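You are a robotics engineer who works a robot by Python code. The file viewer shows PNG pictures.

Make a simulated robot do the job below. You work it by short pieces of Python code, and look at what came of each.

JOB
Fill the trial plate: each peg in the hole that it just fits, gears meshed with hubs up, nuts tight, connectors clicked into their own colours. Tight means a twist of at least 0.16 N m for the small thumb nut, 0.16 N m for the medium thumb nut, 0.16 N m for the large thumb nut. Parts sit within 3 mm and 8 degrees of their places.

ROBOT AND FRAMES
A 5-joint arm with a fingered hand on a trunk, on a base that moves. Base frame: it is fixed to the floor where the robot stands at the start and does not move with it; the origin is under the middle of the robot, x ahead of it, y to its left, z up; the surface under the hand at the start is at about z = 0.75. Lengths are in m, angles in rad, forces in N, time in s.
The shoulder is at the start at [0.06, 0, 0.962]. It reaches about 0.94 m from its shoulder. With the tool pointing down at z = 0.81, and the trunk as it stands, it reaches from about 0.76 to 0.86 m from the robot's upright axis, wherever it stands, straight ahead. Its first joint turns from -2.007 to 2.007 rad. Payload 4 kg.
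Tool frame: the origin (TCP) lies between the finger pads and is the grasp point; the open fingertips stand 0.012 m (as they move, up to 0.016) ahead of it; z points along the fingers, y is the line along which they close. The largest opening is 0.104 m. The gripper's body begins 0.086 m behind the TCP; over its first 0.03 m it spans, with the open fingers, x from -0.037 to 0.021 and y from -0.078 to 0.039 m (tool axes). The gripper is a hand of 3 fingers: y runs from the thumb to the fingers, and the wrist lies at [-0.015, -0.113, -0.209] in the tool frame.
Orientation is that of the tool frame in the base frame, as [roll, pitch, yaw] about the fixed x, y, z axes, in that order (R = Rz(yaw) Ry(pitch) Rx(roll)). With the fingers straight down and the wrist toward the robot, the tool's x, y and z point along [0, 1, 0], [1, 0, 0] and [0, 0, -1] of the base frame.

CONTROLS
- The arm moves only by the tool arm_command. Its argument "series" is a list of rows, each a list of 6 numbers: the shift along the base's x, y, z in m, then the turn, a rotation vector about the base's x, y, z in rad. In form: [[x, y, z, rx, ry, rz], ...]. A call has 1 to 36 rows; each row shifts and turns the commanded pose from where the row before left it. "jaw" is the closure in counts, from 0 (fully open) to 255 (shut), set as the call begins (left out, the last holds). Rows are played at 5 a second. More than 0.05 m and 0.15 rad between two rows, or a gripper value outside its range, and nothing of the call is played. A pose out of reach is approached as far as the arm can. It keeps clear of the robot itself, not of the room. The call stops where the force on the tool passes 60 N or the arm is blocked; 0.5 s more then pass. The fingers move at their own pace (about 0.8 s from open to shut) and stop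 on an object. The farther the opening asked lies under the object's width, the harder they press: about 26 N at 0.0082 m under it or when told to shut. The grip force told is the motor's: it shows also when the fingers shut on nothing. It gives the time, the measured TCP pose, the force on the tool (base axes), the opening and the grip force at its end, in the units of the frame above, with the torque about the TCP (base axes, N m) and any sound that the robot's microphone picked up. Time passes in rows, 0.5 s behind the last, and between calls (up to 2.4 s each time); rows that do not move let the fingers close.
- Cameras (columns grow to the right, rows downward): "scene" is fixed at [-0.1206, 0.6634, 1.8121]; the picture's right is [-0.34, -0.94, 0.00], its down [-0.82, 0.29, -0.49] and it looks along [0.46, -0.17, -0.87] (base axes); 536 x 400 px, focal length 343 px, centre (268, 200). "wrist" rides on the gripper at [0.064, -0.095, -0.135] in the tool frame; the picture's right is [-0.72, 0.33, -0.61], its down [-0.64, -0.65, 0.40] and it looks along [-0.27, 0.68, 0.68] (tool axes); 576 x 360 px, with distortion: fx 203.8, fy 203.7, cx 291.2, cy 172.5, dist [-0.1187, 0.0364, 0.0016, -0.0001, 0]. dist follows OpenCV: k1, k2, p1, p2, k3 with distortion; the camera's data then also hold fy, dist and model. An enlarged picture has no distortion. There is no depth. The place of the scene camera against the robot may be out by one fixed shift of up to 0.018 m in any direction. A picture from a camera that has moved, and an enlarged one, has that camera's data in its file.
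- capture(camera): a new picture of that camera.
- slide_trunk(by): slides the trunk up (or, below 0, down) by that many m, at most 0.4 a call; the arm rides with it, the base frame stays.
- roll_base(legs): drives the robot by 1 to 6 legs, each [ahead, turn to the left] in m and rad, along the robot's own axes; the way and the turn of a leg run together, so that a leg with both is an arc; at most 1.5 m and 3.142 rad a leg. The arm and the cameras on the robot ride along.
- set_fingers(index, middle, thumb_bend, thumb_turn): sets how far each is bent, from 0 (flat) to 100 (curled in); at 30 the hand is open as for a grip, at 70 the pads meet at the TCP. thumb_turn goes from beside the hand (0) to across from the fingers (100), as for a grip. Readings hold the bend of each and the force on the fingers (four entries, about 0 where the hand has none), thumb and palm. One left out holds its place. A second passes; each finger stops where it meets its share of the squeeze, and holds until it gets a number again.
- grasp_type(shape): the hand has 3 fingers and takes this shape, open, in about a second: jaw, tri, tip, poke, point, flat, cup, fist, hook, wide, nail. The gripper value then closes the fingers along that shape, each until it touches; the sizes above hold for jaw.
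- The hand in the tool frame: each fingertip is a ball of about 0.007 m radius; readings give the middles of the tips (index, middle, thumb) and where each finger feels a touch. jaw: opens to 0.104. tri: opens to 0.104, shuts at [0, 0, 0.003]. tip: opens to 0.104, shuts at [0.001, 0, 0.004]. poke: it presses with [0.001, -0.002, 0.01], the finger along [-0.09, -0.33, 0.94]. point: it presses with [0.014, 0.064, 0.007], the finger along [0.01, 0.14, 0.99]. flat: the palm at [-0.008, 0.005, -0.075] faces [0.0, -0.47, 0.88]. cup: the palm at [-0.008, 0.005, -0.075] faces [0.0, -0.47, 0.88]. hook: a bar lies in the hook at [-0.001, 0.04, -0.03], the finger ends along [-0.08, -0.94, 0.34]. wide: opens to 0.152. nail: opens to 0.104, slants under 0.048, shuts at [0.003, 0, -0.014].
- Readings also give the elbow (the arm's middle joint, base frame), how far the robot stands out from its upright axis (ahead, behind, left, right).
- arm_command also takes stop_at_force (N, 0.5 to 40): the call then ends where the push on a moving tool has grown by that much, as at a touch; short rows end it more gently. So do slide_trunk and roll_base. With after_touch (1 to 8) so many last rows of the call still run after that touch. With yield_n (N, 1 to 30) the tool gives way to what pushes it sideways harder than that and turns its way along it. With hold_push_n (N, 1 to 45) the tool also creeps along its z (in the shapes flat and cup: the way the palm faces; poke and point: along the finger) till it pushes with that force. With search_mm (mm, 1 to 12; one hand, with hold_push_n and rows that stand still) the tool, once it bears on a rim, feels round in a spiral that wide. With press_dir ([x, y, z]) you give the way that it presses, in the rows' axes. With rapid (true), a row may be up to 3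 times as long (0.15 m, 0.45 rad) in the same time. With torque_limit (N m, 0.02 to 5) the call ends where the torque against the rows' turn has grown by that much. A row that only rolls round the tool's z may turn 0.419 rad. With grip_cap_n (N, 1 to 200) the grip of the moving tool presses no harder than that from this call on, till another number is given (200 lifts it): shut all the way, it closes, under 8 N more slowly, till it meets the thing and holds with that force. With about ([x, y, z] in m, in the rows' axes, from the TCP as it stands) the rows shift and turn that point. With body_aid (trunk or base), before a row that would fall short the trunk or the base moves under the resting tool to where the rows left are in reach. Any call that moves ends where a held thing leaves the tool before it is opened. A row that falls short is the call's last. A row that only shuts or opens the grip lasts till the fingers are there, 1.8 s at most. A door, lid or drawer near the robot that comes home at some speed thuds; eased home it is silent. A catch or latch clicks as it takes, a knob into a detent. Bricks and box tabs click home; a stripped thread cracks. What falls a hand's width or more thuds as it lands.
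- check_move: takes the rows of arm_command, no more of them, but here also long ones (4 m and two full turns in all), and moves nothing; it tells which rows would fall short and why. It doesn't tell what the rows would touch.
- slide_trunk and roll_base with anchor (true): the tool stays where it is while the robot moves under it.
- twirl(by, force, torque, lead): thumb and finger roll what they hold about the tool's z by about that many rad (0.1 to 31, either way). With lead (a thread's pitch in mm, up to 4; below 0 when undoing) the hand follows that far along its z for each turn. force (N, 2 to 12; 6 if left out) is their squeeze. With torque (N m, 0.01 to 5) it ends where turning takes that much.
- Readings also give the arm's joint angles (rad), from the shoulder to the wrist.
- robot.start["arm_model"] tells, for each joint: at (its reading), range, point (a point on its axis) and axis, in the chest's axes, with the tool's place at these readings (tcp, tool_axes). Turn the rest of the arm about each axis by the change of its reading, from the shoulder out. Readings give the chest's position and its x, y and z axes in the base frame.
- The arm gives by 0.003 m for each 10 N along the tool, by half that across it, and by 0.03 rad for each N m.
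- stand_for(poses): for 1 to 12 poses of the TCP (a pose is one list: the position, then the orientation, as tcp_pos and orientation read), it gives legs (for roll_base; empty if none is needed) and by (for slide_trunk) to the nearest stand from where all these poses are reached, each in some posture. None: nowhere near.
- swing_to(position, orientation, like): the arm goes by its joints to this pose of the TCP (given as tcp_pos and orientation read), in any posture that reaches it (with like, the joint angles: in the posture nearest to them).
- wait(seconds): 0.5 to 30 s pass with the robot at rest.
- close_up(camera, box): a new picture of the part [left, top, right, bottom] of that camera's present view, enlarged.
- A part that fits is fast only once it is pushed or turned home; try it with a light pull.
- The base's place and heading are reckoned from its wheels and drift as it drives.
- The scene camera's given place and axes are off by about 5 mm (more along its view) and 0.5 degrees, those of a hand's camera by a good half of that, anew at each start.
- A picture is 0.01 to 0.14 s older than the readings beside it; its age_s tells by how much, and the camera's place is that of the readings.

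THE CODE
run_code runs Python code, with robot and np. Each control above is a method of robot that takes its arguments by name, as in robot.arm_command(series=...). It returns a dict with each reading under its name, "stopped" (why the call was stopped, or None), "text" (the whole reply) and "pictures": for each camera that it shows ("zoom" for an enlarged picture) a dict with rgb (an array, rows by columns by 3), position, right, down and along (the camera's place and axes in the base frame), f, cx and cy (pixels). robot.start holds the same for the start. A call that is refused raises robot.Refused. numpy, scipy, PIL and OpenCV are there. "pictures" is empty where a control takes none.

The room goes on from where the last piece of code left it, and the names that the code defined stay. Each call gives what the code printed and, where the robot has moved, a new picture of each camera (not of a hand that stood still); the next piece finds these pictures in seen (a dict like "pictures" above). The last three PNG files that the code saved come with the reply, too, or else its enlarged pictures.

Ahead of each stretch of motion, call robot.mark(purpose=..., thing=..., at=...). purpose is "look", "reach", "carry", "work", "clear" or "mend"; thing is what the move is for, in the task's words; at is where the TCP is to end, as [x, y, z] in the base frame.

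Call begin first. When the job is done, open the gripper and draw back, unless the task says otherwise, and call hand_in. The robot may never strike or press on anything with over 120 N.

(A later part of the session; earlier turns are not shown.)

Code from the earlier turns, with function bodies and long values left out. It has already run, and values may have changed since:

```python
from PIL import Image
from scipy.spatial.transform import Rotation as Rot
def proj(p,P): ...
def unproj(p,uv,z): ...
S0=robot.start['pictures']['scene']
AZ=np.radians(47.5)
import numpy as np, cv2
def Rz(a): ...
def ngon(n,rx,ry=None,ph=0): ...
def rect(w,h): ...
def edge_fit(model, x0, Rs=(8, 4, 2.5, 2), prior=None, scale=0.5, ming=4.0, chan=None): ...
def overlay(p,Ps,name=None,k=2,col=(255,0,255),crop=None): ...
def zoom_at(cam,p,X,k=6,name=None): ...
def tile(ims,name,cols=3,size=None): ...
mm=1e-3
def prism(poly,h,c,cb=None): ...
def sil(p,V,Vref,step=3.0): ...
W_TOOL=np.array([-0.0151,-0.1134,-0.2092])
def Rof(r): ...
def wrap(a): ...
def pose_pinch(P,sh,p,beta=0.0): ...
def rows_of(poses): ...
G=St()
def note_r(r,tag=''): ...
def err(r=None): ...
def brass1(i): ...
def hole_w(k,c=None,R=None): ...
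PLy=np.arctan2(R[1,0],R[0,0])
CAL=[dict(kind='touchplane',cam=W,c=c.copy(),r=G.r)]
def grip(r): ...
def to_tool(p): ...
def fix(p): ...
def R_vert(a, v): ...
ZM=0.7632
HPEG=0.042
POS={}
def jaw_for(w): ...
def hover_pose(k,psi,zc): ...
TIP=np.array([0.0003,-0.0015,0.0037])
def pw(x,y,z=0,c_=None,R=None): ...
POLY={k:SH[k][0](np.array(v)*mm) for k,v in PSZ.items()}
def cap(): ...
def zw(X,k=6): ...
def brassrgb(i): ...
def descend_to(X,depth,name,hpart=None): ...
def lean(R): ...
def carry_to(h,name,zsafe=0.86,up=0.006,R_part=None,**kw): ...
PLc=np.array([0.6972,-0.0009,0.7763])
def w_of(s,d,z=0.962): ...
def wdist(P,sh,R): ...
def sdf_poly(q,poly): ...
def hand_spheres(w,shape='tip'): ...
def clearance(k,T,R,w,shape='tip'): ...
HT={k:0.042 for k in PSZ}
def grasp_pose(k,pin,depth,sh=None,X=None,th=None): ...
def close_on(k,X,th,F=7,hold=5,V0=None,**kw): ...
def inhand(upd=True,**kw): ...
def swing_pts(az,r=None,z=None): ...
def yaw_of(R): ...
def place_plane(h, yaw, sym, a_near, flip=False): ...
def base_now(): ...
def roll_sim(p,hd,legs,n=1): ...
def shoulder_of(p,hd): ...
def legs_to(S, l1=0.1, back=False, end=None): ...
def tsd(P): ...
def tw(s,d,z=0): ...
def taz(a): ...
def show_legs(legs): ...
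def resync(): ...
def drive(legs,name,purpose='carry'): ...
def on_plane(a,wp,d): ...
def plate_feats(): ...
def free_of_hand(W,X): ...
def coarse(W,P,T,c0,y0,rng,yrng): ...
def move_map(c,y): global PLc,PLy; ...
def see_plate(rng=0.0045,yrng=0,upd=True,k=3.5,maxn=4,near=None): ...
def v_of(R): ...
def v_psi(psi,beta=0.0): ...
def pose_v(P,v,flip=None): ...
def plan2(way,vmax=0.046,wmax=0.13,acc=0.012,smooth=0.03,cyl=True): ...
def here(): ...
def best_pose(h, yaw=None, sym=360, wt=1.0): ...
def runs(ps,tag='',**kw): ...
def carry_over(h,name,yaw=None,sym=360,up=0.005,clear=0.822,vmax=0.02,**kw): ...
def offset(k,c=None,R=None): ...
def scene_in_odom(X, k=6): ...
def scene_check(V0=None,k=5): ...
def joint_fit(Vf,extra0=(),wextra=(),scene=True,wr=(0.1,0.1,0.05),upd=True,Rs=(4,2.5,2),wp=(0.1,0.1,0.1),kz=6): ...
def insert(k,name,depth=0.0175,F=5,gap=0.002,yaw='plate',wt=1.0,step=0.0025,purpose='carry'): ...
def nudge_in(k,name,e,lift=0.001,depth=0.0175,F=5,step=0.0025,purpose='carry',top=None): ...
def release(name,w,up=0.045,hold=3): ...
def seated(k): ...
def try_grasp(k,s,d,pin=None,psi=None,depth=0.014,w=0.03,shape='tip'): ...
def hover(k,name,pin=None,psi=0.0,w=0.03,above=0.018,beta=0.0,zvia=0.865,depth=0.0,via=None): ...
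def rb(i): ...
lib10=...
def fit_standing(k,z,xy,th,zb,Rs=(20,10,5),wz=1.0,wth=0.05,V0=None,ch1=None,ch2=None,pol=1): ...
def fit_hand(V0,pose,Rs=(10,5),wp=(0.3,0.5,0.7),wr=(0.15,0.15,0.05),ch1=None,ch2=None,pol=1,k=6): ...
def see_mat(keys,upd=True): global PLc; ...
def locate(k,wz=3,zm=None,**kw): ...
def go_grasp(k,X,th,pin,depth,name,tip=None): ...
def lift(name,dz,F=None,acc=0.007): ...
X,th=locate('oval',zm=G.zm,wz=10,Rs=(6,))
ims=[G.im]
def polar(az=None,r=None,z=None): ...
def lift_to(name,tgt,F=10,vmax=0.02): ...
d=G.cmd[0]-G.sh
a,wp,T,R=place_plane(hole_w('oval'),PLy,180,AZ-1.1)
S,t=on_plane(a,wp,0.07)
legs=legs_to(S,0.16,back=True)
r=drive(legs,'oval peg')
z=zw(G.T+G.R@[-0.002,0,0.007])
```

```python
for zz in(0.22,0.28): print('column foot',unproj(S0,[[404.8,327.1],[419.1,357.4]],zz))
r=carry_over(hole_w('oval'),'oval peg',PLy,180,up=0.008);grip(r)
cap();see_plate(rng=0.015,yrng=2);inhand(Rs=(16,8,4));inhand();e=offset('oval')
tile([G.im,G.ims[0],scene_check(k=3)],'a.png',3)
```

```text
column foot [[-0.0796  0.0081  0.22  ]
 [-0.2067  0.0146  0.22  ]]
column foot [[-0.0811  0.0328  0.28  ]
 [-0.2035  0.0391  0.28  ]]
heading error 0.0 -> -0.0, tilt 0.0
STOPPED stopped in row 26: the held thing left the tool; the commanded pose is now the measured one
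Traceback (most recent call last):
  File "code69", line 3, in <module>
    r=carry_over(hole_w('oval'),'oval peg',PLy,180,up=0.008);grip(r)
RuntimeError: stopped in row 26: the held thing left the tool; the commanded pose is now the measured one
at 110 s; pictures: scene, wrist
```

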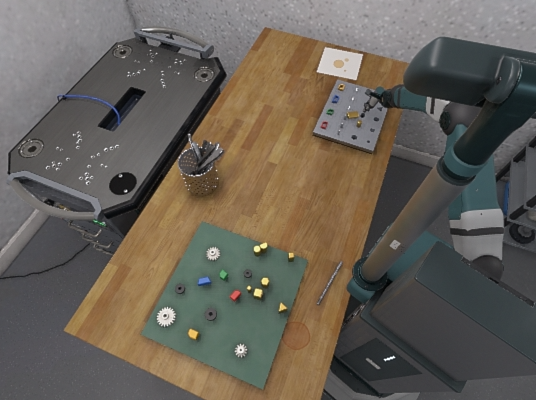

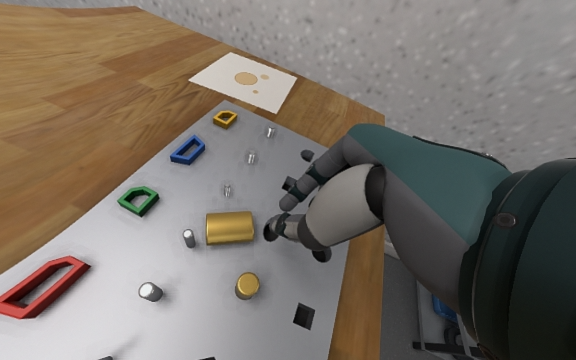

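```python
print(G.r['text'][:420])
cap();see_plate(rng=0.015,yrng=2);c,R_=G.pl
X0=unproj(fix(G.W),[[230,227]],c[2]+0.009)[0];E=unproj(fix(G.W),[[209,228],[251,226]],c[2]+0.009);az0=np.arctan2(*(E[1]-E[0])[1::-1])
def lying(poly,X,az,roll=0.0,L=HPEG):
    ax=np.array([np.cos(az),np.sin(az),0]);side=np.array([-np.sin(az),np.cos(az),0]);R=np.c_[side,[0,0,1.],ax]@Rz(roll)
    return X-ax*L/2,R
V0=prism(POLY['oval'],HPEG,0.001);z=zw(X0);zs_=scene_in_odom(X0)
def Vl(x):
    o,R=lying(None,X0+x[:3]*mm,az0+np.radians(x[3]),np.radians(x[4]));return o+V0@R.T
mod=lambda x,ref:[(z,*sil(z,Vl(x),Vl(ref),4),1),(zs_,*sil(zs_,Vl(x),Vl(ref),1.5),1)]
x,inf=edge_fit(mod,np.zeros(5),Rs=(16,8,4,2),prior=lambda y:np.r_[y[:2]*0.02,y[2]*2,y[3]*0.02,y[4]*0.1],chan=rb,ming=2);print(x,inf['inl'],inf['of'],inf['med'])
LX=X0+x[:3]*mm;Laz=az0+np.radians(x[3]);print('plate coords',R_.T@(LX-c)/mm,'axis table az',taz(Laz),'height',LX[2]-c[2],'shoulder',tsd(G.sh),'a',taz(np.arctan2(*(LX-G.sh)[1::-1])))
m=mod(x,x);tile([overlay(z,[m[0][1]],k=1),zs_['rgb']],'a.png',2)
```

```text
time: 109.8
tcp_pos: [0.6728, -0.0293, 0.8198]
orientation: [-3.12, -0.392, 0.821]
contact_force: [-0.8, 0.0, -0.6]
ft_torque: [0.02, 0.0, 0.03]
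gripper_width: 0.0063
grasp_force: 0.0
shape: tip
bend: [67.0, 93.0, 68.0, 100.0]
finger forces: [0.1, 0.1, 0.0, 0.0, 0.0, 0.0]
fingertips: [[0.0013, 0.0099, 0.0037], [-0.0091, -0.0043, -0.048], [-0.0001, -0.0106, 0.0036]]
joint angles: [-0.773, 0.927, 0.0, 1.365, 0.0, 0.126
plate shift [ 2.  -4.8 -2.3] yaw -0.4 tilt [-0.14 -0.09] score 0.73 1114 1176 0.15 sd [0.04 0.03 0.04]
[-0.2374  0.2125 -0.2581  1.7074 10.0562] 288 338 0.11794682559152675
plate coords [-22.7837   1.3954   8.8062] axis table az -146.93150757682716 height 0.008741947092812397 shoulder [[-0.1192  0.0691]] a -56.60396123838675
at 110 s; pictures: a.png
```

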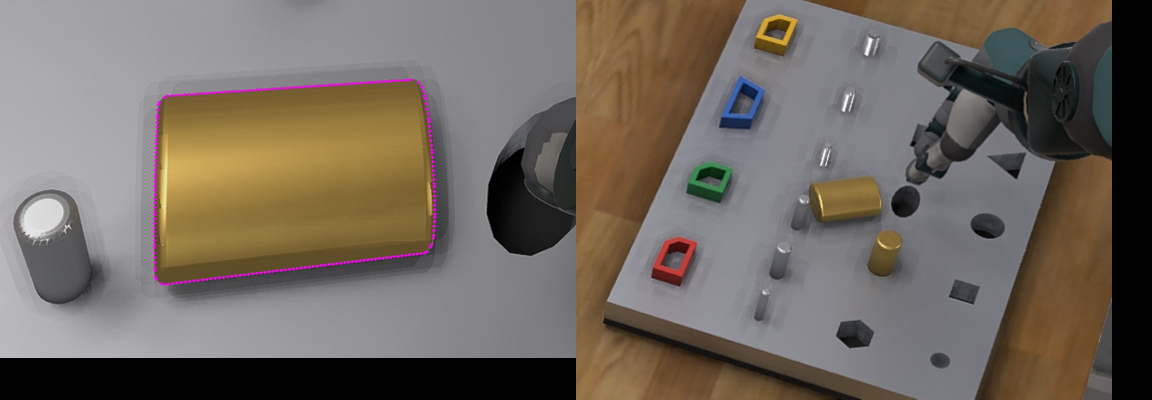

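```python
def run(poses,tag='',hold=0,**kw):
    rows=rows_of([G.cmd]+list(poses))+[[0]*6]*hold
    c0=G.cmd
    r=robot.arm_command(series=rows,**kw);note_r(r,tag)
    if r['stopped'] or any(k in kw for k in('hold_push_n','yield_n','search_mm')):
        p=np.array(r['tcp_pos'])
        if r['stopped'] and "on the row's line" in r['stopped'] and len(poses):
            L=[c0]+list(poses);best=None
            for A,B in zip(L[:-1],L[1:]):
                v=B[0]-A[0];t=np.clip((p-A[0])@v/(v@v+1e-12),0,1);q=A[0]+t*v;e=np.linalg.norm(q-p)
                if best is None or e<best[0]: best=(e,q,Rot.from_rotvec(t*Rot.from_matrix(B[1]@A[1].T).as_rotvec()).as_matrix()@A[1])
            G.cmd=best[1:]
        elif r['stopped']: G.cmd=(p,Rof(r))
        else: G.cmd=(p,poses[-1][1] if len(poses) else c0[1])
    elif len(poses): G.cmd=poses[-1]
    return r
Lroll=np.radians(x[4]);oL,RL=lying(None,LX,Laz,Lroll)
axl=RL[:,2];gp=oL+axl*0.0095
p1=Laz+np.pi/2;a,R=pose_pinch(gp,G.sh,p1);print(np.degrees(wrap(p1-a)),'index-side vertex height',(RL@[0.0147,0,0])[2]/mm,RL[:,0]@R[:,1])
v=v_of(R);T=gp-R@np.array([0.0,-0.0005,0.0037]);tgt=G.cmd[0]+(T-G.T)
robot.mark(purpose='mend',thing='oval peg',at=tgt.tolist())
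p0,v0=here()
r=runs(plan2([(p0,v0),(p0+[0,0,0.004],v0),(tgt+[0,0,0.034],v),(tgt+[0,0,0.010],v)],smooth=0.012,acc=0.007),'above oval',jaw=jaw_for(0.037),grip_cap_n=200);grip(r)
cap();see_plate();c,R_=G.pl
LX=c+R_@np.array([-22.78,1.40,8.81])*mm;z=zw(LX,k=5)
def Vl(x):
    o,R=lying(None,LX+x[:3]*mm,Laz+np.radians(x[3]),Lroll+np.radians(x[4]));return o+V0@R.T
mod=lambda x,ref:[(z,*sil(z,Vl(x),Vl(ref),4),1)]
x,inf=edge_fit(mod,np.zeros(5),Rs=(8,4,2),prior=lambda y:np.r_[y[:2]*0.2,y[2]*5,y[3]*0.2,y[4]*0.1],chan=rb,ming=2);print(x,inf['inl'],inf['of'],inf['med'])
oL,RL=lying(None,LX+x[:3]*mm,Laz+np.radians(x[3]),Lroll+np.radians(x[4]));print('grip point in tool',G.R.T@(oL+RL[:,2]*0.0095-G.T)/mm,G.R.T@RL[:,2])
overlay(z,[mod(x,x)[0][1]],'a.png',k=1)
```

```text
-0.04309316290415714 index-side vertex height 2.5668262718214763 0.984636958373457
w 0.0339 F 0.0 tips [[0.4, 25.4, 3.7], [-9.6, -3.8, -47.3], [0.0, -27.1, 3.2]] touch [] ff [0.0, 0.1, 0.0, 0.1, 0.0, 0.0] f [1.2, -0.2, -0.2] tq [0.0, -0.04, 0.0]
plate shift [ 0.7  1.2 -1. ] yaw 0.07 tilt [-0.18 -0.1 ] score 0.76 1036 1084 0.2 sd [0.03 0.03 0.03]
[-0.1643 -0.1441  0.0529  0.2455 -1.2116] 90 169 0.1242629083287058
grip point in tool [ 0.2679  0.4488 12.9417] [-1.      0.007   0.0012]
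at 113 s; pictures: scene, wrist, a.png
```

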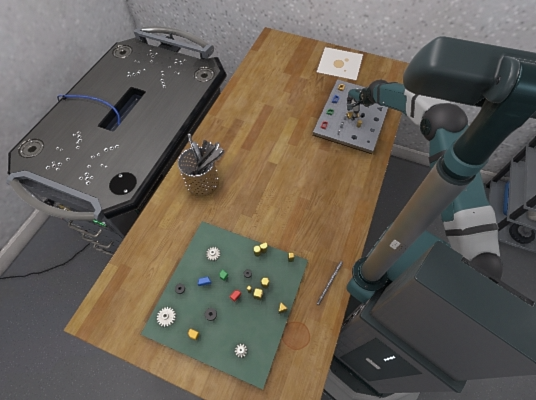

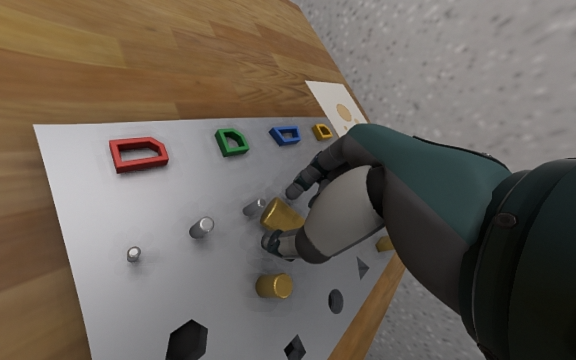

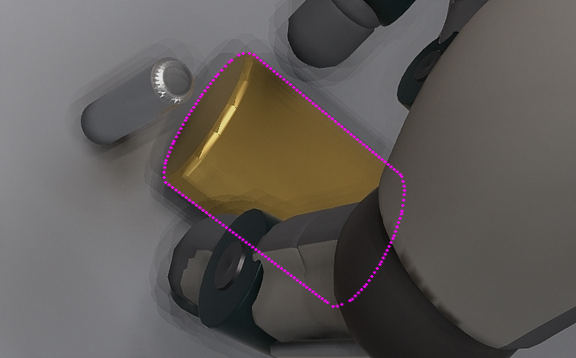

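```python
p0,v=here();d=G.R@np.array([0.0003,0.0008,0])
robot.mark(purpose='mend',thing='oval peg',at=(p0+d+[0,0,-0.008]).tolist())
pts=[p0+d*min(1,(i+1)/2)+[0,0,-0.002*(i+1)] for i in range(6)]
r=run([(P,pose_v(P,v)) for P in pts],'touch',stop_at_force=2.5);print(r['stopped'] is not None,(G.cmd[0]-p0)/mm);grip(r)
cap();see_plate();print('TCP above plate by camera',(G.T[2]-G.pl[0][2])/mm)
c,R_=G.pl;LX=c+R_@np.array([-22.78,1.40,8.81])*mm;oL,RL=lying(None,LX,Laz,Lroll)
r=run([],'close',hold=6,jaw=255,grip_cap_n=6);grip(r);cap()
G.V0=V0;G.k='oval';G.part=(G.R.T@(oL-G.T),G.R.T@RL);inhand(wr=(0.15,0.15,0.15));ims=[G.im]
robot.mark(purpose='mend',thing='oval peg',at=(G.cmd[0]+[0,0,0.006]).tolist())
p0,v=here();r=runs(plan2([(p0,v),(p0+[0,0,0.006],v)],acc=0.002),'lift',jaw=255,grip_cap_n=8);grip(r);cap();inhand(wr=(0.15,0.15,0.15));ims.append(G.im);tile(ims,'a.png',2);print(G.part[1])
```

```text
True [  0.8384   0.1646 -10.6823]
w 0.0356 F 0.0 tips [[0.4, 25.4, 3.7], [-9.6, -3.8, -47.3], [0.0, -27.1, 3.2]] touch [[3.7, 27.3, 12.0], None, None] ff [0.8, 0.0, 0.0, 0.1, 0.1, 0.1] f [-0.5, -0.1, 0.7] tq [0.02, 0.0, -0.01]
plate shift [-1.1 -1.4 -1.7] yaw -0.01 tilt [-0.27 -0.08] score 0.72 1031 1104 0.21 sd [0.03 0.03 0.02]
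TCP above plate by camera 11.290721683885451
w 0.0241 F 6.5 tips [[-0.3, 18.8, 4.3], [-9.0, -2.2, -59.4], [0.3, -19.9, 3.4]] touch [[1.3, 15.3, 5.4], None, [0.2, -15.4, 3.9]] ff [6.5, 0.1, 0.0, 0.0, 5.8, 0.0] f [0.07, 0.01, 0.96] tq [0.01, -0.02, -0.03]
inhand d [-0.1   0.3  -0.53 -0.01 -0.75 -1.06] o [ 8.62 -0.37  1.97] lean [-90.7 -90.1] yaw -10.1 94 219 0.1
w 0.0252 F 8.5 tips [[-0.3, 18.8, 4.3], [-9.0, -2.2, -59.4], [0.3, -19.9, 3.4]] touch [[-0.1, 13.5, 3.0], None, [-0.2, -15.3, 4.5]] ff [7.5, 0.0, 0.0, 0.0, 7.3, 0.0] f [-0.5, 0.5, -1.9] tq [0.04, 0.0, -0.02]
inhand d [ 0.39 -0.86 -0.18  4.53 -2.28 -0.85] o [ 8.92 -0.65  0.03] lean [-113.  -95.] yaw -12.3 94 215 0.15
[[-0.0499 -0.0815 -0.9954]
 [ 0.9887 -0.1452 -0.0376]
 [-0.1415 -0.986   0.0879]]
at 119 s; pictures: scene, wrist, a.png
```

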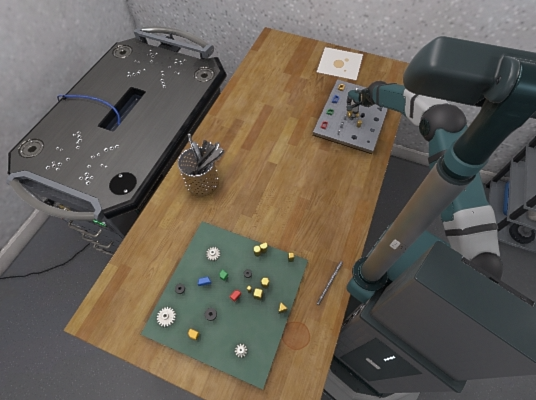

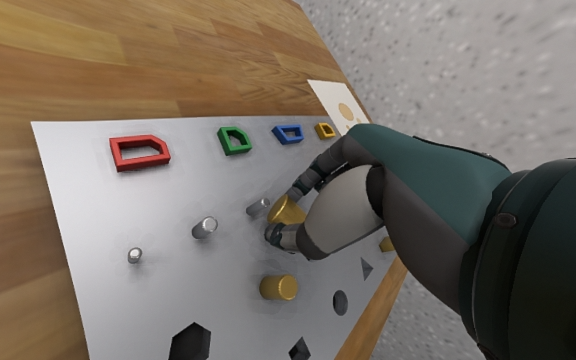

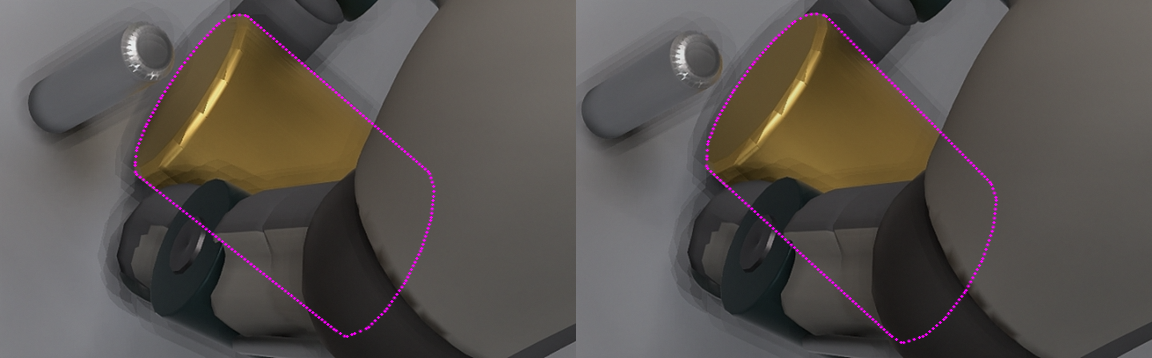

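```python
o,Rp=G.part;G.part=(o+Rp[:,2]*HPEG,Rp@np.diag([1,-1,-1.]));o,Rp=G.part
vd=-Rp[:,2];vt=Rot.from_rotvec(np.radians([0,8,0])).apply(vd);print(o/mm,vd,vt)
p0,v0=here();zt_=p0[2]+0.045
def slerp(a,b,t):
    w=np.arccos(np.clip(a@b,-1,1));return (np.sin((1-t)*w)*a+np.sin(t*w)*b)/np.sin(w) if w>1e-6 else a
way=[(p0,v0)]+[(np.r_[p0[:2],p0[2]+0.045*min(1,0.35+t*0.9)],slerp(v0,vt,t)) for t in(0.03,0.25,0.5,0.75,1.0)]
ps=plan2(way,vmax=0.02,wmax=0.062,acc=0.004,smooth=0.02);print(len(ps))
print(robot.check_move(series=rows_of([G.cmd]+ps[:36]))['text'][:200])
robot.mark(purpose='mend',thing='oval peg',at=ps[-1][0].tolist())
r=runs(ps,'roll');grip(r);print(err());cap();see_plate(rng=0.006)
inhand(wr=(0.15,0.15,0.15));ims=[G.im,scene_check(k=3)];tile(ims,'a.png',2)
```

```text
[-32.8914  -2.236    3.7165] [-0.9954 -0.0376  0.0879] [-0.9735 -0.0376  0.2255]
32
every row is in reach
fingertips at the last pose, as now bent (base frame): [[0.7, 0.009, 0.837], [0.633, -0.001, 0.842], [0.681, 0.043, 0.836]]
w 0.0236 F 8.6 tips [[1.1, 18.9, 3.6], [-9.0, -2.2, -59.4], [-0.8, -19.4, 2.8]] touch [[-0.9, 14.8, 3.0], None, [-0.6, -13.9, 4.4]] ff [7.2, 0.0, 0.0, 0.1, 7.2, 0.0] f [1.3, 0.2, -1.1] tq [-0.02, 0.0, 0.0]
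(array([-0.1892, -0.9597, -0.3   ]), array([-0.0817,  0.0179,  0.0896]))
plate shift [-0.7  0.6 -0.6] yaw -0.06 tilt [-0.24  0.2 ] score 0.73 242 244 0.08 sd [0.84 0.24 0.8 ]
inhand d [-0.38  0.4  -0.51 -0.7  -2.95 -0.8 ] o [-33.31  -0.8    2.79] lean [7.  6.7] yaw -72.0 92 216 0.2
scene says shift [ 2.33 -1.4 ] 64 88 [0.2  0.17]
at 126 s; pictures: scene, wrist, a.png
```

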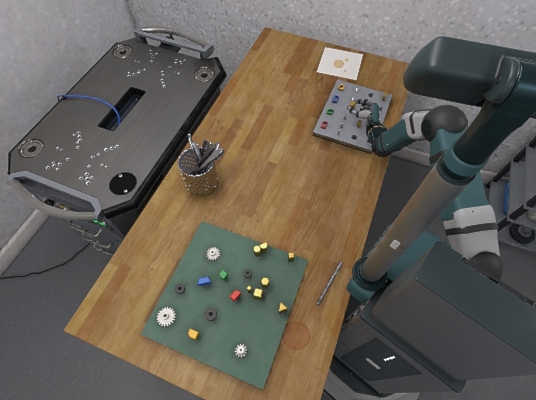

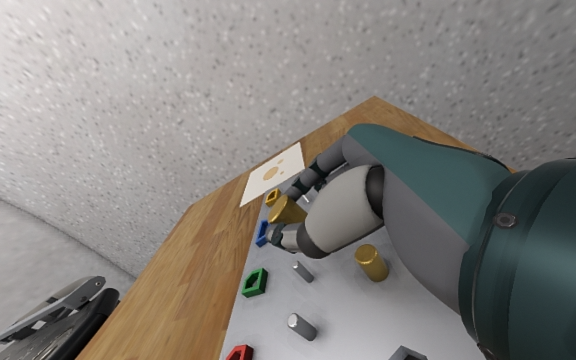

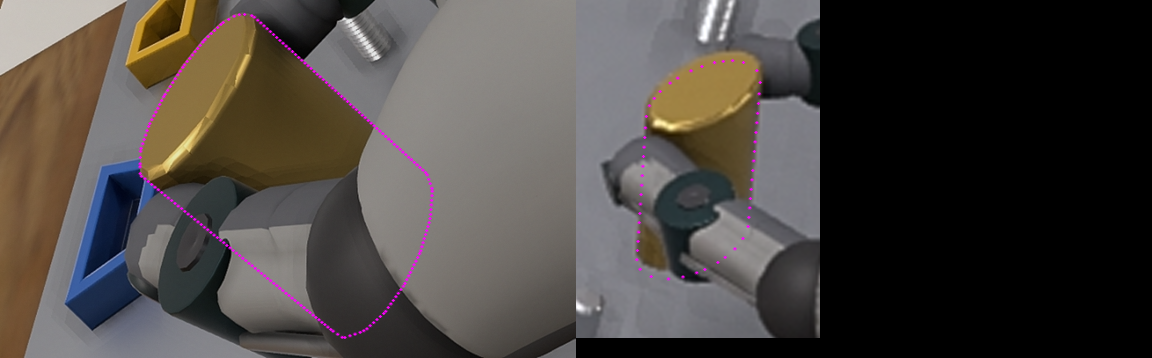

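```python
def joint2(wr=(0.1,0.1,0.05),wp=(0.3,0.3,0.3),wsh=0.3,Rs=(6,3,2),chan=None,upd=True,V0=None):
    # in-hand pose from both cameras; x[6:8] is how far the scene camera sees the part shifted against the plate
    V0=G.V0 if V0 is None else V0;chan=chan or rb
    o,R=G.part;ow=G.T+G.R@o;Rw=G.R@R;mid=V0.mean(0);cm=ow+Rw@mid
    zs=[zw(cm),scene_in_odom(cm)]
    def ps(x):
        Rn=Rw@Rot.from_rotvec(np.radians(x[3:6])).as_matrix();return cm+x[:3]*mm-Rn@mid,Rn
    def V(x,i): a,b=ps(x);return a+V0@b.T+(np.r_[x[6:8]*mm,0] if i else 0)
    w=np.r_[wp,wr,wsh,wsh];mod=lambda x,ref:[(z,*sil(z,V(x,i),V(ref,i),st),1) for i,(z,st) in enumerate(zip(zs,(4,1.2)))]
    x,inf=edge_fit(mod,np.zeros(8),Rs=Rs,prior=lambda y:y*w,ming=2,chan=chan)
    print('joint',x.round(2),inf['inl'],inf['of'],round(inf['med'],2),'sd',inf['sd'].round(2))
    a,b=ps(x)
    if upd:
        G.part=(G.R.T@(a-G.T),G.R.T@b);c,Rp=G.pl;G.pl=(c-np.r_[x[6:8]*mm,0],Rp)
    m=mod(x,x);return x,[overlay(zs[0],[m[0][1]],k=1),overlay(zs[1],[m[1][1][::2]],k=3,crop=40)]
x,ims=joint2();tile(ims,'a.png',2);o,Rp=G.part;print(o/mm,lean(G.R@Rp),-Rp[:,2])
def tilt_v(deg):
    vd=-G.part[1][:,2];return Rot.from_rotvec(np.radians([0,deg,0])).apply(vd)
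vt=tilt_v(7);print(vt)
a=PLy-yaw_of(R_vert(0.,vt)@Rp);a=a+np.round(wrap(AZ-0.5-a)/np.pi)*np.pi;R=R_vert(a,vt);T=hole_w('oval')-R@o;wp=T+R@W_TOOL
print(taz(a),tsd(wp),wp[2]-PLc[2],(T[2]-PLc[2]),lean(R@Rp))
for dd in(0.0,0.03,0.05): S,t=on_plane(a,wp,dd);print(dd,tsd(S),t)
for q in([-0.028,0.0,-0.04],[-0.028,0,-0.07],[-0.037,0,-0.086],[-0.037,-0.078,-0.116]): print(q,tsd(T+R@q),(T+R@q)[2]-PLc[2])
```

```text
joint [-0.51  0.13  0.27  0.07  0.06  0.47  2.61 -1.24] 195 367 0.22 sd [0.66 0.16 0.33 0.45 0.3  0.72 0.39 0.16]
[-33.1261  -1.1574   2.368 ] [6.9 6.6] [-0.9975  0.0106  0.0694]
[-0.9816  0.0106  0.1904]
-28.89553961185341 [[0.4345 0.2159]] 0.05917381384400622 0.032956765771529284 [3.9 5.8]
0.0 [[0.3154 0.    ]] 0.2466317985134891
0.03 [[0.3319 0.03  ]] 0.21236574891196805
0.05 [[0.343 0.05 ]] 0.18952171584428737
[-0.028, 0.0, -0.04] [[0.5219 0.3945]] 0.01308705922189235
[-0.028, 0, -0.07] [[0.5263 0.3654]] 0.018799366211673108
[-0.037, 0, -0.086] [[0.5289 0.3482]] 0.0130111069815525
[-0.037, -0.078, -0.116] [[0.4562 0.3075]] 0.019553004472882773
at 126 s; pictures: a.png
```

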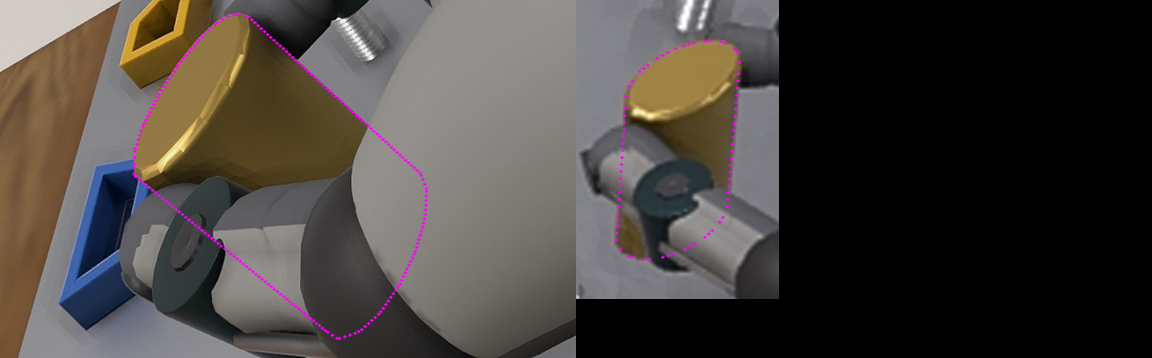

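```python
def prepose(legs,T,R):
    # the pose, before driving, that the drive turns into (T,R)
    p,hd=base_now();pe,he=roll_sim(p,hd,legs)[-1];Q=Rz(hd-he)
    return np.r_[p,0]+Q@(T-np.r_[pe,0]),Q@R
S,t=on_plane(a,wp,-0.08);legs=legs_to(S,0.1)
Tp,Rp_=prepose(legs,T,R);print(tsd(Tp),legs)
p0,v0=here();tgt=np.r_[Tp[:2],p0[2]+0.012]
ps=plan2([(p0,v0),(tgt*[0,0,1]+p0*[1,1,0],v0),(tgt,vt)],vmax=0.011,wmax=0.03,acc=0.003,smooth=0.015);print(len(ps))
print(np.round(tsd(np.array([q[0] for q in ps[::5]])),3).tolist())
print(robot.check_move(series=rows_of([G.cmd]+ps[::3]+[ps[-1],(Tp-[0,0,0.012],Rp_)]))['text'][:300])
```

```text
[[0.0887 0.6042]] [[0.1, -0.07058264210812874], [0.31725876000126774, 0.0]]
43
[[0.489, 0.483], [0.456, 0.505], [0.409, 0.532], [0.36, 0.556], [0.309, 0.575], [0.256, 0.59], [0.202, 0.6], [0.148, 0.605], [0.096, 0.605]]
every row is in reach
fingertips at the last pose, as now bent (base frame): [[0.492, 0.377, 0.797], [0.442, 0.332, 0.8], [0.458, 0.395, 0.796]]
at 126 s; pictures: scene, wrist
```

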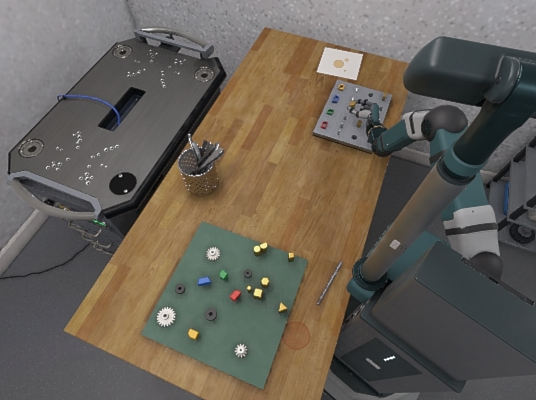

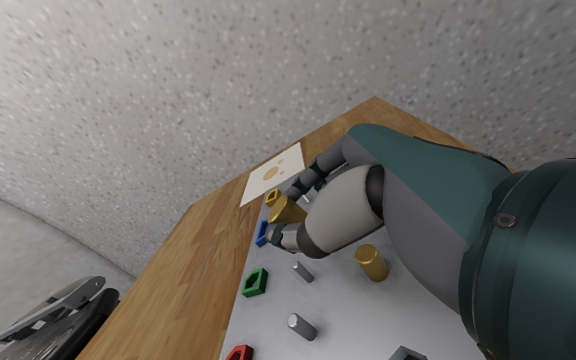

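```python
tgt=np.r_[Tp[:2],p0[2]+0.016]
ps=plan2([(p0,v0),(tgt*[0,0,1]+p0*[1,1,0],v0),(tgt,vt)],vmax=0.011,wmax=0.03,acc=0.003,smooth=0.015)
def offs(r):
    t=np.array(r['fingertips']);c=r['touch'];return [((np.array(c[i])-t[i])/mm).round(1).tolist() for i in range(3) if c[i] is not None]
robot.mark(purpose='mend',thing='oval peg',at=tgt.tolist())
n=len(ps)//2
r=runs(ps[:n],'pre');grip(r);print(offs(r))
assert max(abs(o_[2]) for o_ in offs(r))<3.5
r=runs(ps[n:],'pre');grip(r);print(offs(r));cap()
Image.fromarray(zw(G.T+G.R@[-0.012,0,0.003])['rgb']).save('a.png')
```

```text
w 0.0242 F 8.1 tips [[1.1, 18.9, 3.6], [-9.0, -2.2, -59.4], [1.1, -19.0, 3.2]] touch [[1.3, 15.3, 2.9], None, [1.1, -14.1, 3.7]] ff [7.5, 0.0, 0.1, 0.0, 7.5, 0.0] f [-0.2, -0.4, -1.4] tq [0.01, 0.0, -0.01]
[[0.2, -3.6, -0.7], [0.0, 4.9, 0.5]]
w 0.0242 F 8.9 tips [[1.1, 18.9, 3.6], [-9.0, -2.2, -59.4], [1.1, -19.0, 3.2]] touch [[0.5, 14.2, 2.5], None, [0.7, -13.5, 4.1]] ff [7.5, 0.1, 0.1, 0.1, 7.5, 0.0] f [-0.2, -0.2, -1.2] tq [-0.01, 0.01, 0.01]
[[-0.6, -4.7, -1.1], [-0.4, 5.5, 0.9]]
at 136 s; pictures: scene, wrist, a.png
```

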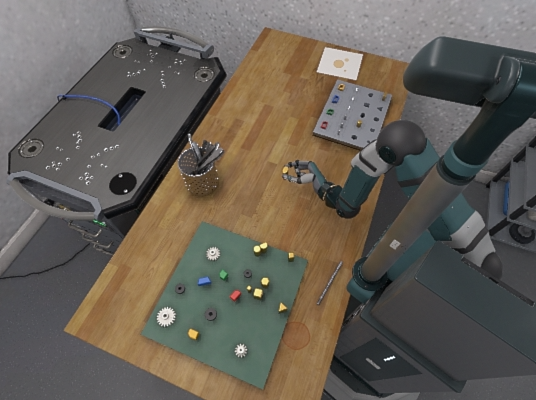

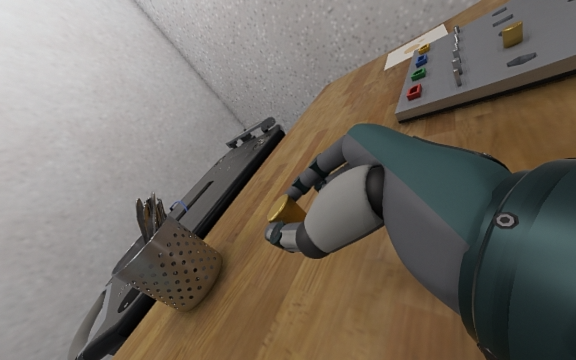

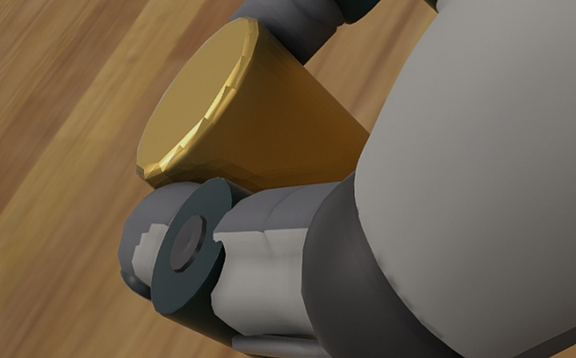

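```python
r=drive(legs,'oval peg','mend');grip(r);print(offs(r));cap();see_plate(rng=0.015,yrng=2);inhand(wr=(0.15,0.15,0.15));e=offset('oval')
x,ims=joint2(Rs=(10,5,2),wsh=0.1);e=offset('oval');tile(ims+G.ims[:1],'a.png',3)
```

```text
legs [[0.1, -0.071], [0.317, 0.0]] axis s -0.17 0.21 d -0.06 0.08 end [ 0.215 -0.059] heading -110.9
 hand [[0.15, 0.58], [0.22, 0.55], [0.37, 0.5], [0.52, 0.44]]
drove None t 2.9 landed off [ 1.9 -2.2] -0.08 [0.1211, -0.1967, -1.107] [0.1232, -0.1938, 1.0421]
w 0.0242 F 7.7 tips [[1.1, 18.9, 3.6], [-9.0, -2.2, -59.4], [1.1, -19.0, 3.2]] touch [[2.0, 14.5, 1.8], None, [0.5, -14.4, 3.9]] ff [7.5, 0.0, 0.0, 0.0, 7.5, 0.0] f [0.0, 0.8, -2.3] tq [-0.03, -0.01, 0.01]
[[0.9, -4.4, -1.8], [-0.6, 4.6, 0.7]]
plate shift [ 0.8  1.8 -1.2] yaw -0.06 tilt [-0.36 -0.05] score 0.75 678 752 0.26 sd [0.11 0.06 0.15]
inhand d [ 0.66 -0.63 -0.2   2.03  2.21  0.3 ] o [-32.39  -2.48   3.02] lean [4.1 3. ] yaw -42.1 88 218 0.18
bottom-hole [-0.59 -1.28 46.05] in plate axes [ 0.65 -1.53 46.04] heading 0.3 lean [1.3 4.8]
joint [ 0.58  0.2  -0.29  0.56 -0.34 -0.77  2.42  1.44] 212 365 0.23 sd [0.69 0.22 0.36 0.3  0.25 0.8  0.44 0.51]
bottom-hole [ 2.64  0.43 45.74] in plate axes [ 1.88  1.92 45.74] heading -0.4 lean [1.  4.2]
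at 139 s; pictures: scene, wrist, a.png
```

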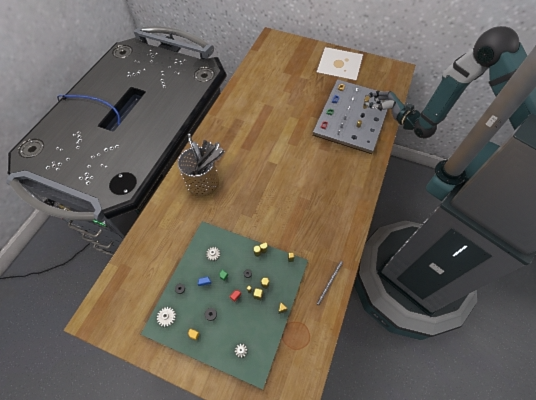

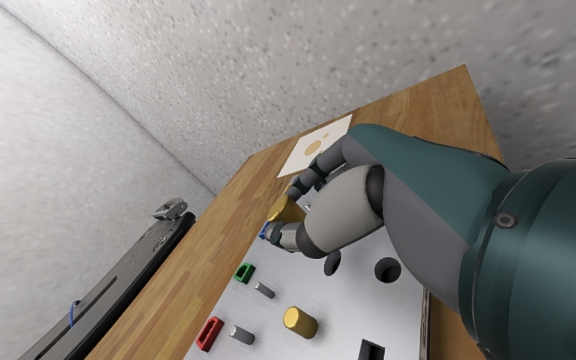

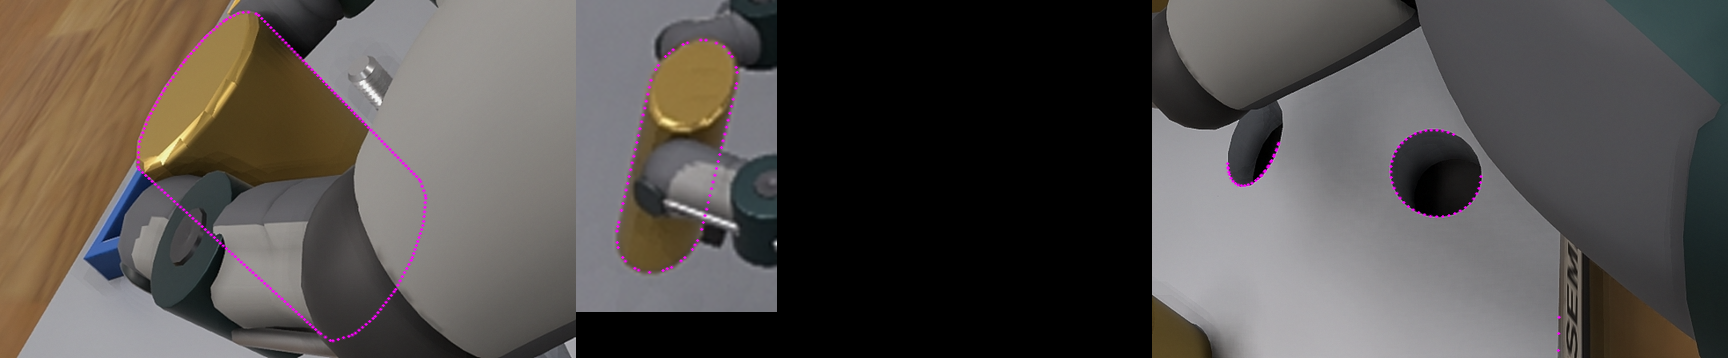

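```python
c,R_=G.pl;d=-(R_@np.array([3.0,1.9,44.5-3.5])*mm);p0,v=here()
robot.mark(purpose='mend',thing='oval peg',at=(p0+d).tolist())
r=runs(plan2([(p0,v),(p0+d*[1,1,0.6],v),(p0+d,v)],vmax=0.008,acc=0.003,smooth=0.01),'lower',stop_at_force=4);grip(r);cap();see_plate();inhand(wr=(0.15,0.15,0.15));e=offset('oval')
def joint3(k,Rs=(6,3,2),chan=None,wsc=0.5):
    # both cameras, no shift; a size factor takes up the wrist camera's error in distance
    x,ims=joint_fit2(chan or rb,Rs,wsc);return offset(k),ims
def joint_fit2(chan,Rs,wsc,wr=(0.1,0.1,0.05)):
    V0=G.V0;o,R=G.part;ow=G.T+G.R@o;Rw=G.R@R;mid=V0.mean(0);cm=ow+Rw@mid
    zs=[zw(cm),scene_in_odom(cm)]
    def ps(x):
        Rn=Rw@Rot.from_rotvec(np.radians(x[3:6])).as_matrix();return cm+x[:3]*mm-Rn@mid,Rn
    def V(x,i): a,b=ps(x);return a+(mid+(V0-mid)*(1+(0 if i else x[6]/100)))@b.T
    w=np.r_[0.1,0.1,0.1,wr,wsc];mod=lambda x,ref:[(z,*sil(z,V(x,i),V(ref,i),st),1) for i,(z,st) in enumerate(zip(zs,(4,1.2)))]
    x,inf=edge_fit(mod,np.zeros(7),Rs=Rs,prior=lambda y:y*w,ming=2,chan=chan)
    print('joint',x.round(2),inf['inl'],inf['of'],round(inf['med'],2),'sd',inf['sd'].round(2))
    a,b=ps(x);G.part=(G.R.T@(a-G.T),G.R.T@b);m=mod(x,x)
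    return x,[overlay(zs[0],[m[0][1]],k=1),overlay(zs[1],[m[1][1][::2]],k=3,crop=40)]
e,ims=joint3('oval');print(G.part[0]/mm);tile(ims,'a.png',2)
```

```text
w 0.0242 F 8.2 tips [[1.1, 18.9, 3.6], [-9.0, -2.2, -59.4], [1.1, -19.0, 3.2]] touch [[0.2, 15.3, 3.1], None, [0.9, -14.2, 4.3]] ff [7.6, 0.0, 0.0, 0.0, 7.6, 0.0] f [-0.4, -0.2, -1.6] tq [0.0, 0.0, 0.0]
plate shift [-4.5 -4.1  0.7] yaw 0.69 tilt [-0.47  0.48] score 0.63 898 1007 0.22 sd [0.09 0.06 0.13]
inhand d [ 0.03  0.13  0.16 -1.23  0.77  0.07] o [-32.56  -2.17   3.5 ] lean [5.  3.3] yaw -42.7 93 216 0.16
bottom-hole [0.42 2.53 1.72] in plate axes [-1.37  2.15  1.75] heading -1.0 lean [1.5 5.1]
joint [-3.   -1.2   2.69 -0.08  0.11 -0.41 -3.93] 168 355 0.35 sd [0.12 0.05 0.15 0.38 0.29 0.8  0.5 ]
bottom-hole [-2.63  1.33  4.41] in plate axes [-2.85 -0.81  4.4 ] heading -1.4 lean [1.6 5.2]
[-30.4645  -4.0818   0.3427]
at 141 s; pictures: scene, wrist, a.png
```

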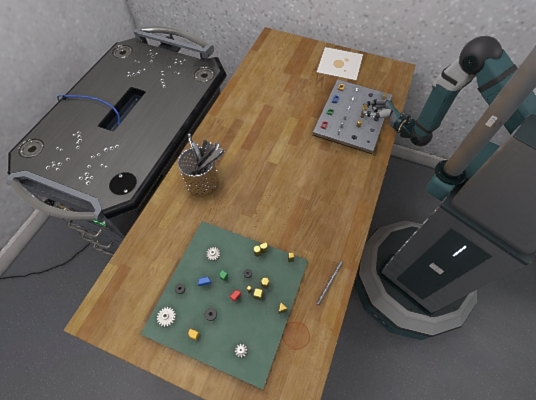

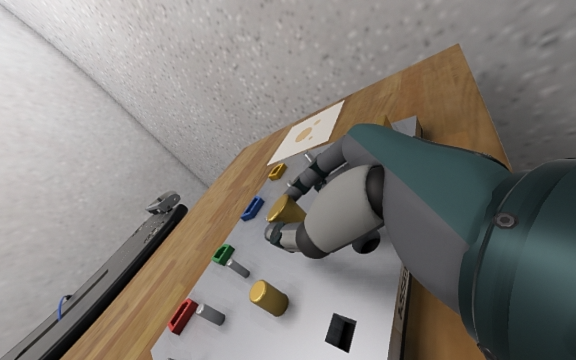

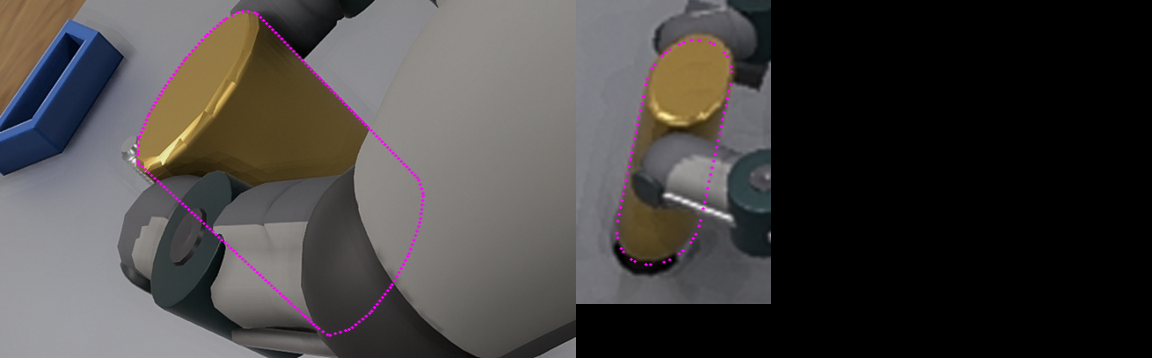

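```python
ims=list(G.ims)
HANDM=np.zeros((360,576),np.uint8);cv2.fillPoly(HANDM,[np.array([[252,215],[262,198],[280,186],[345,122],[385,120],[576,150],[576,360],[462,360],[452,300],[412,265],[383,230],[345,250],[318,266],[262,256]])],1)
c,R_=see_plate(rng=0.009,yrng=1);tile(ims[:3]+G.ims[:3],'a.png',3)
```

```text
plate shift [-0.6 -0.7  1. ] yaw 0.25 tilt [-0.31  0.55] score 0.65 769 858 0.24 sd [0.11 0.08 0.19]
at 141 s; pictures: a.png
```

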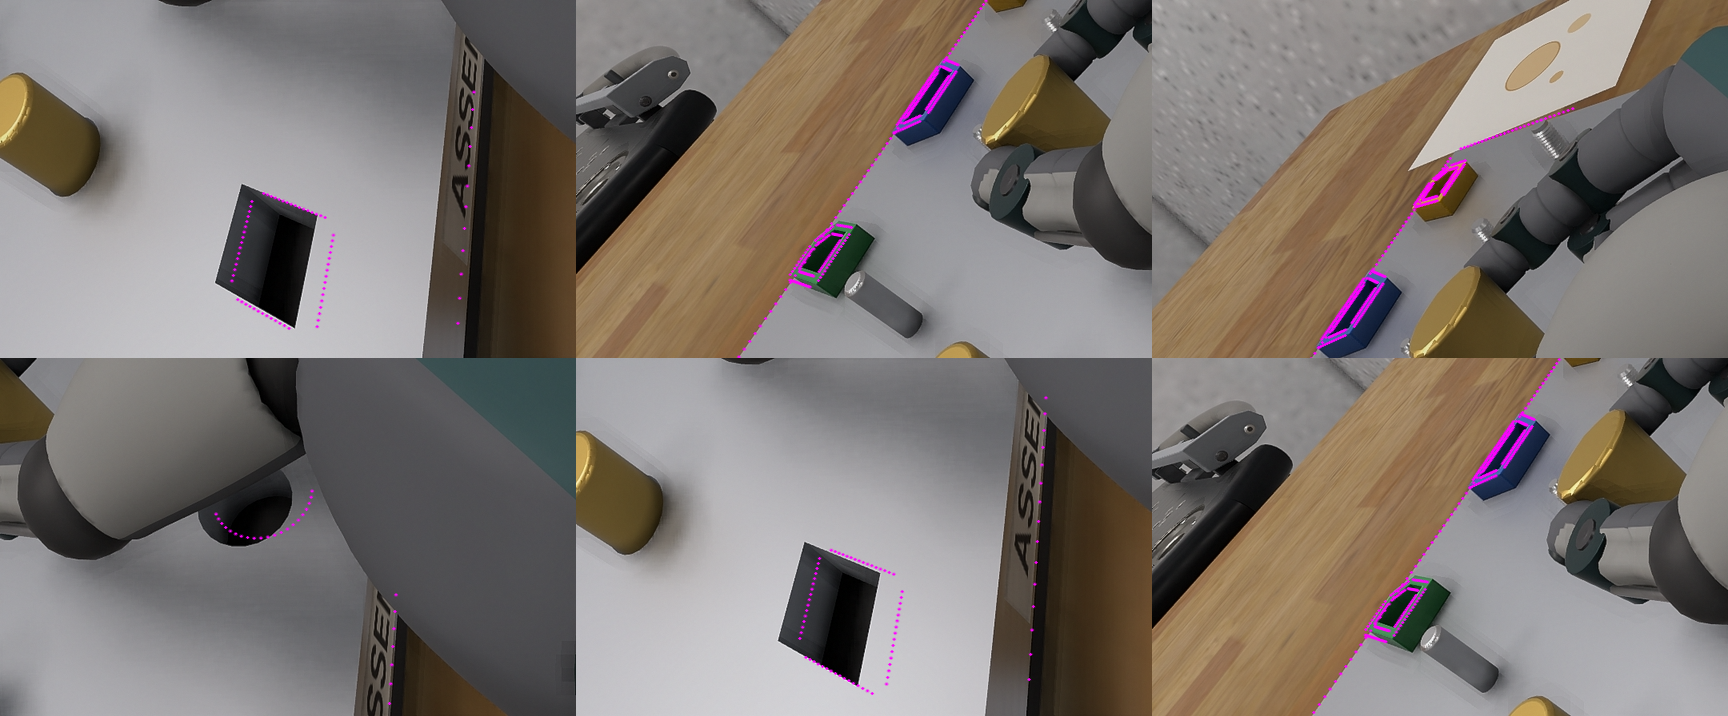

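```python
CAL.pop();CAL.pop();move_map(CAL[-1]['c'],yaw_of(CAL[-1]['R']))
src=r'''
def coarse(W,F,c0,y0,rng,yrng):
    g=np.log(cv2.GaussianBlur(G.W['rgb'].astype(np.float32),(0,0),1.2)+25);gx=cv2.Sobel(g,cv2.CV_32F,1,0);gy=cv2.Sobel(g,cv2.CV_32F,0,1)
    Ps=[];Ts=[];ws=[];pol=[]
    for n,(P,T,pl) in F.items():
        ok,_=free_of_hand(W,c0+P@Rz(y0).T)
        if ok.sum()<8: continue
        i=np.where(ok)[0];i=i[np.linspace(0,len(i)-1,60 if n=='out' else 16).astype(int)]
        Ps.append(P[i]);Ts.append(T[i]);ws.append(np.full(len(i),(2 if pl else 1)*min(1,ok.mean()*1.5 if n!='out' else 1)/len(i)));pol.append(np.full(len(i),bool(pl)))
    P=np.vstack(Ps);T=np.vstack(Ts);w=np.concatenate(ws);w/=w.sum();pol=np.concatenate(pol);piv=w@P
    X=c0+P@Rz(y0).T;t=proj(W,X+1e-4*T@Rz(y0).T)-proj(W,X);t/=np.linalg.norm(t,axis=1)[:,None]
    best=(-1,None,None);ax=np.arange(-rng,rng+1e-6,0.001);D=np.array([[a,b,cz] for a in ax for b in ax for cz in(-0.003,-0.0015,0,0.0015)])
    for dw in np.radians(np.arange(-yrng,yrng+0.01,0.7) if yrng else [0]):
        R=Rz(y0+dw);c=c0+Rz(y0)@piv-R@piv;Xs=(c+P@R.T)[None]+D[:,None]
        u=np.clip(np.round(proj(W,Xs.reshape(-1,3))-0.5),0,[575,359]).astype(int).reshape(len(D),len(P),2)
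        e=-gx[u[...,1],u[...,0]]*t[None,:,1:]+gy[u[...,1],u[...,0]]*t[None,:,:1]
        s=np.minimum(np.where(pol,np.maximum(e.mean(2),0),np.sqrt((e*e).mean(2))),1.5)@w;i=s.argmax()
        if s[i]>best[0]: best=(s[i],c+D[i],y0+dw)
    return best[1],best[2],best[0]
'''
exec(src);open('lib11.py','w').write(src)
s8=open('lib8.py').read();i=s8.index('def see_plate');s8b=s8[i:].replace("coarse(W,np.vstack([f[0] for f in F.values()]),np.vstack([f[1] for f in F.values()]),PLc,PLy,rng,yrng)","coarse(W,F,PLc,PLy,rng,yrng)").replace("y[2]*0.5,y[3:5]*4","y[2]*0.2,y[3:5]*4")
exec(s8b);open('lib12.py','w').write(s8b)
c,R_=see_plate(rng=0.005);ims=G.ims[:2]
inhand(wr=(0.15,0.15,0.15),wp=(0.1,0.1,0.1));offset('oval');e,im2=joint3('oval');print(G.part[0]/mm);tile(ims+im2[1:],'a.png',3)
```

```text
plate shift [ 0.1 -1.2 -2.5] yaw 0.16 tilt [-0.26 -0.04] score 1.17 906 1002 0.25 sd [0.08 0.06 0.11]
inhand d [-2.08  1.82  3.09  0.19 -0.16  0.37] o [-32.54  -2.19   3.49] lean [4.9 3.2] yaw -42.8 95 219 0.17
bottom-hole [-3.95 -0.58  5.22] in plate axes [-2.51 -3.1   5.22] heading -0.5 lean [1.7 5.5]
joint [ 2.77  0.74 -1.19  0.77 -0.43 -1.74 -0.64] 205 357 0.24 sd [0.11 0.05 0.12 0.33 0.25 0.65 0.38]
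bottom-hole [-0.87  0.25  4.  ] in plate axes [-0.79 -0.41  4.  ] heading -2.2 lean [1.2 4.7]
[-33.2508  -0.0734   6.0732]
at 141 s; pictures: a.png
```

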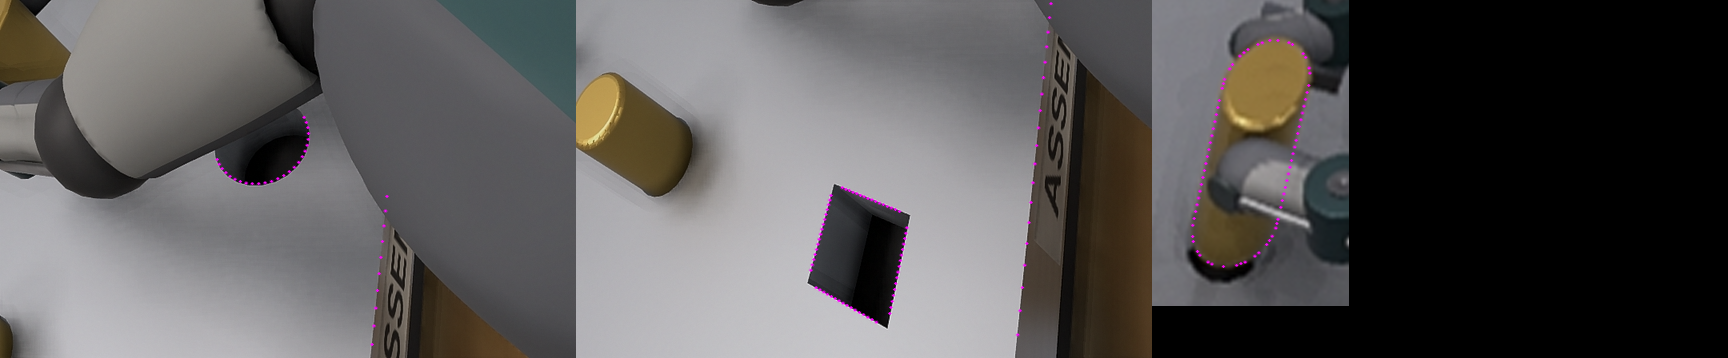

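```python
c,R_=G.pl
r=nudge_in('oval','oval peg',e,lift=0,depth=0.010,F=4,step=0.0016,purpose='mend',top=R_@np.array([-0.6,-2.4,0])*mm*1.0);cap()
Image.fromarray(scene_in_odom(hole_w('oval')+[0,0,0.015])['rgb'][100:300,168:368]).resize((500,500),Image.LANCZOS).save('a.png')
```

```text
None depth 10.0
w 0.0245 F 8.1 tips [[1.3, 19.6, 3.5], [-9.0, -2.2, -59.4], [1.1, -19.0, 3.2]] touch [[1.4, 14.5, 2.3], None, [1.4, -14.0, 3.6]] ff [7.9, 0.0, 0.1, 0.0, 7.2, 0.1] f [-0.1, -0.7, -0.4] tq [0.01, 0.0, -0.02]
at 144 s; pictures: scene, wrist, a.png
```

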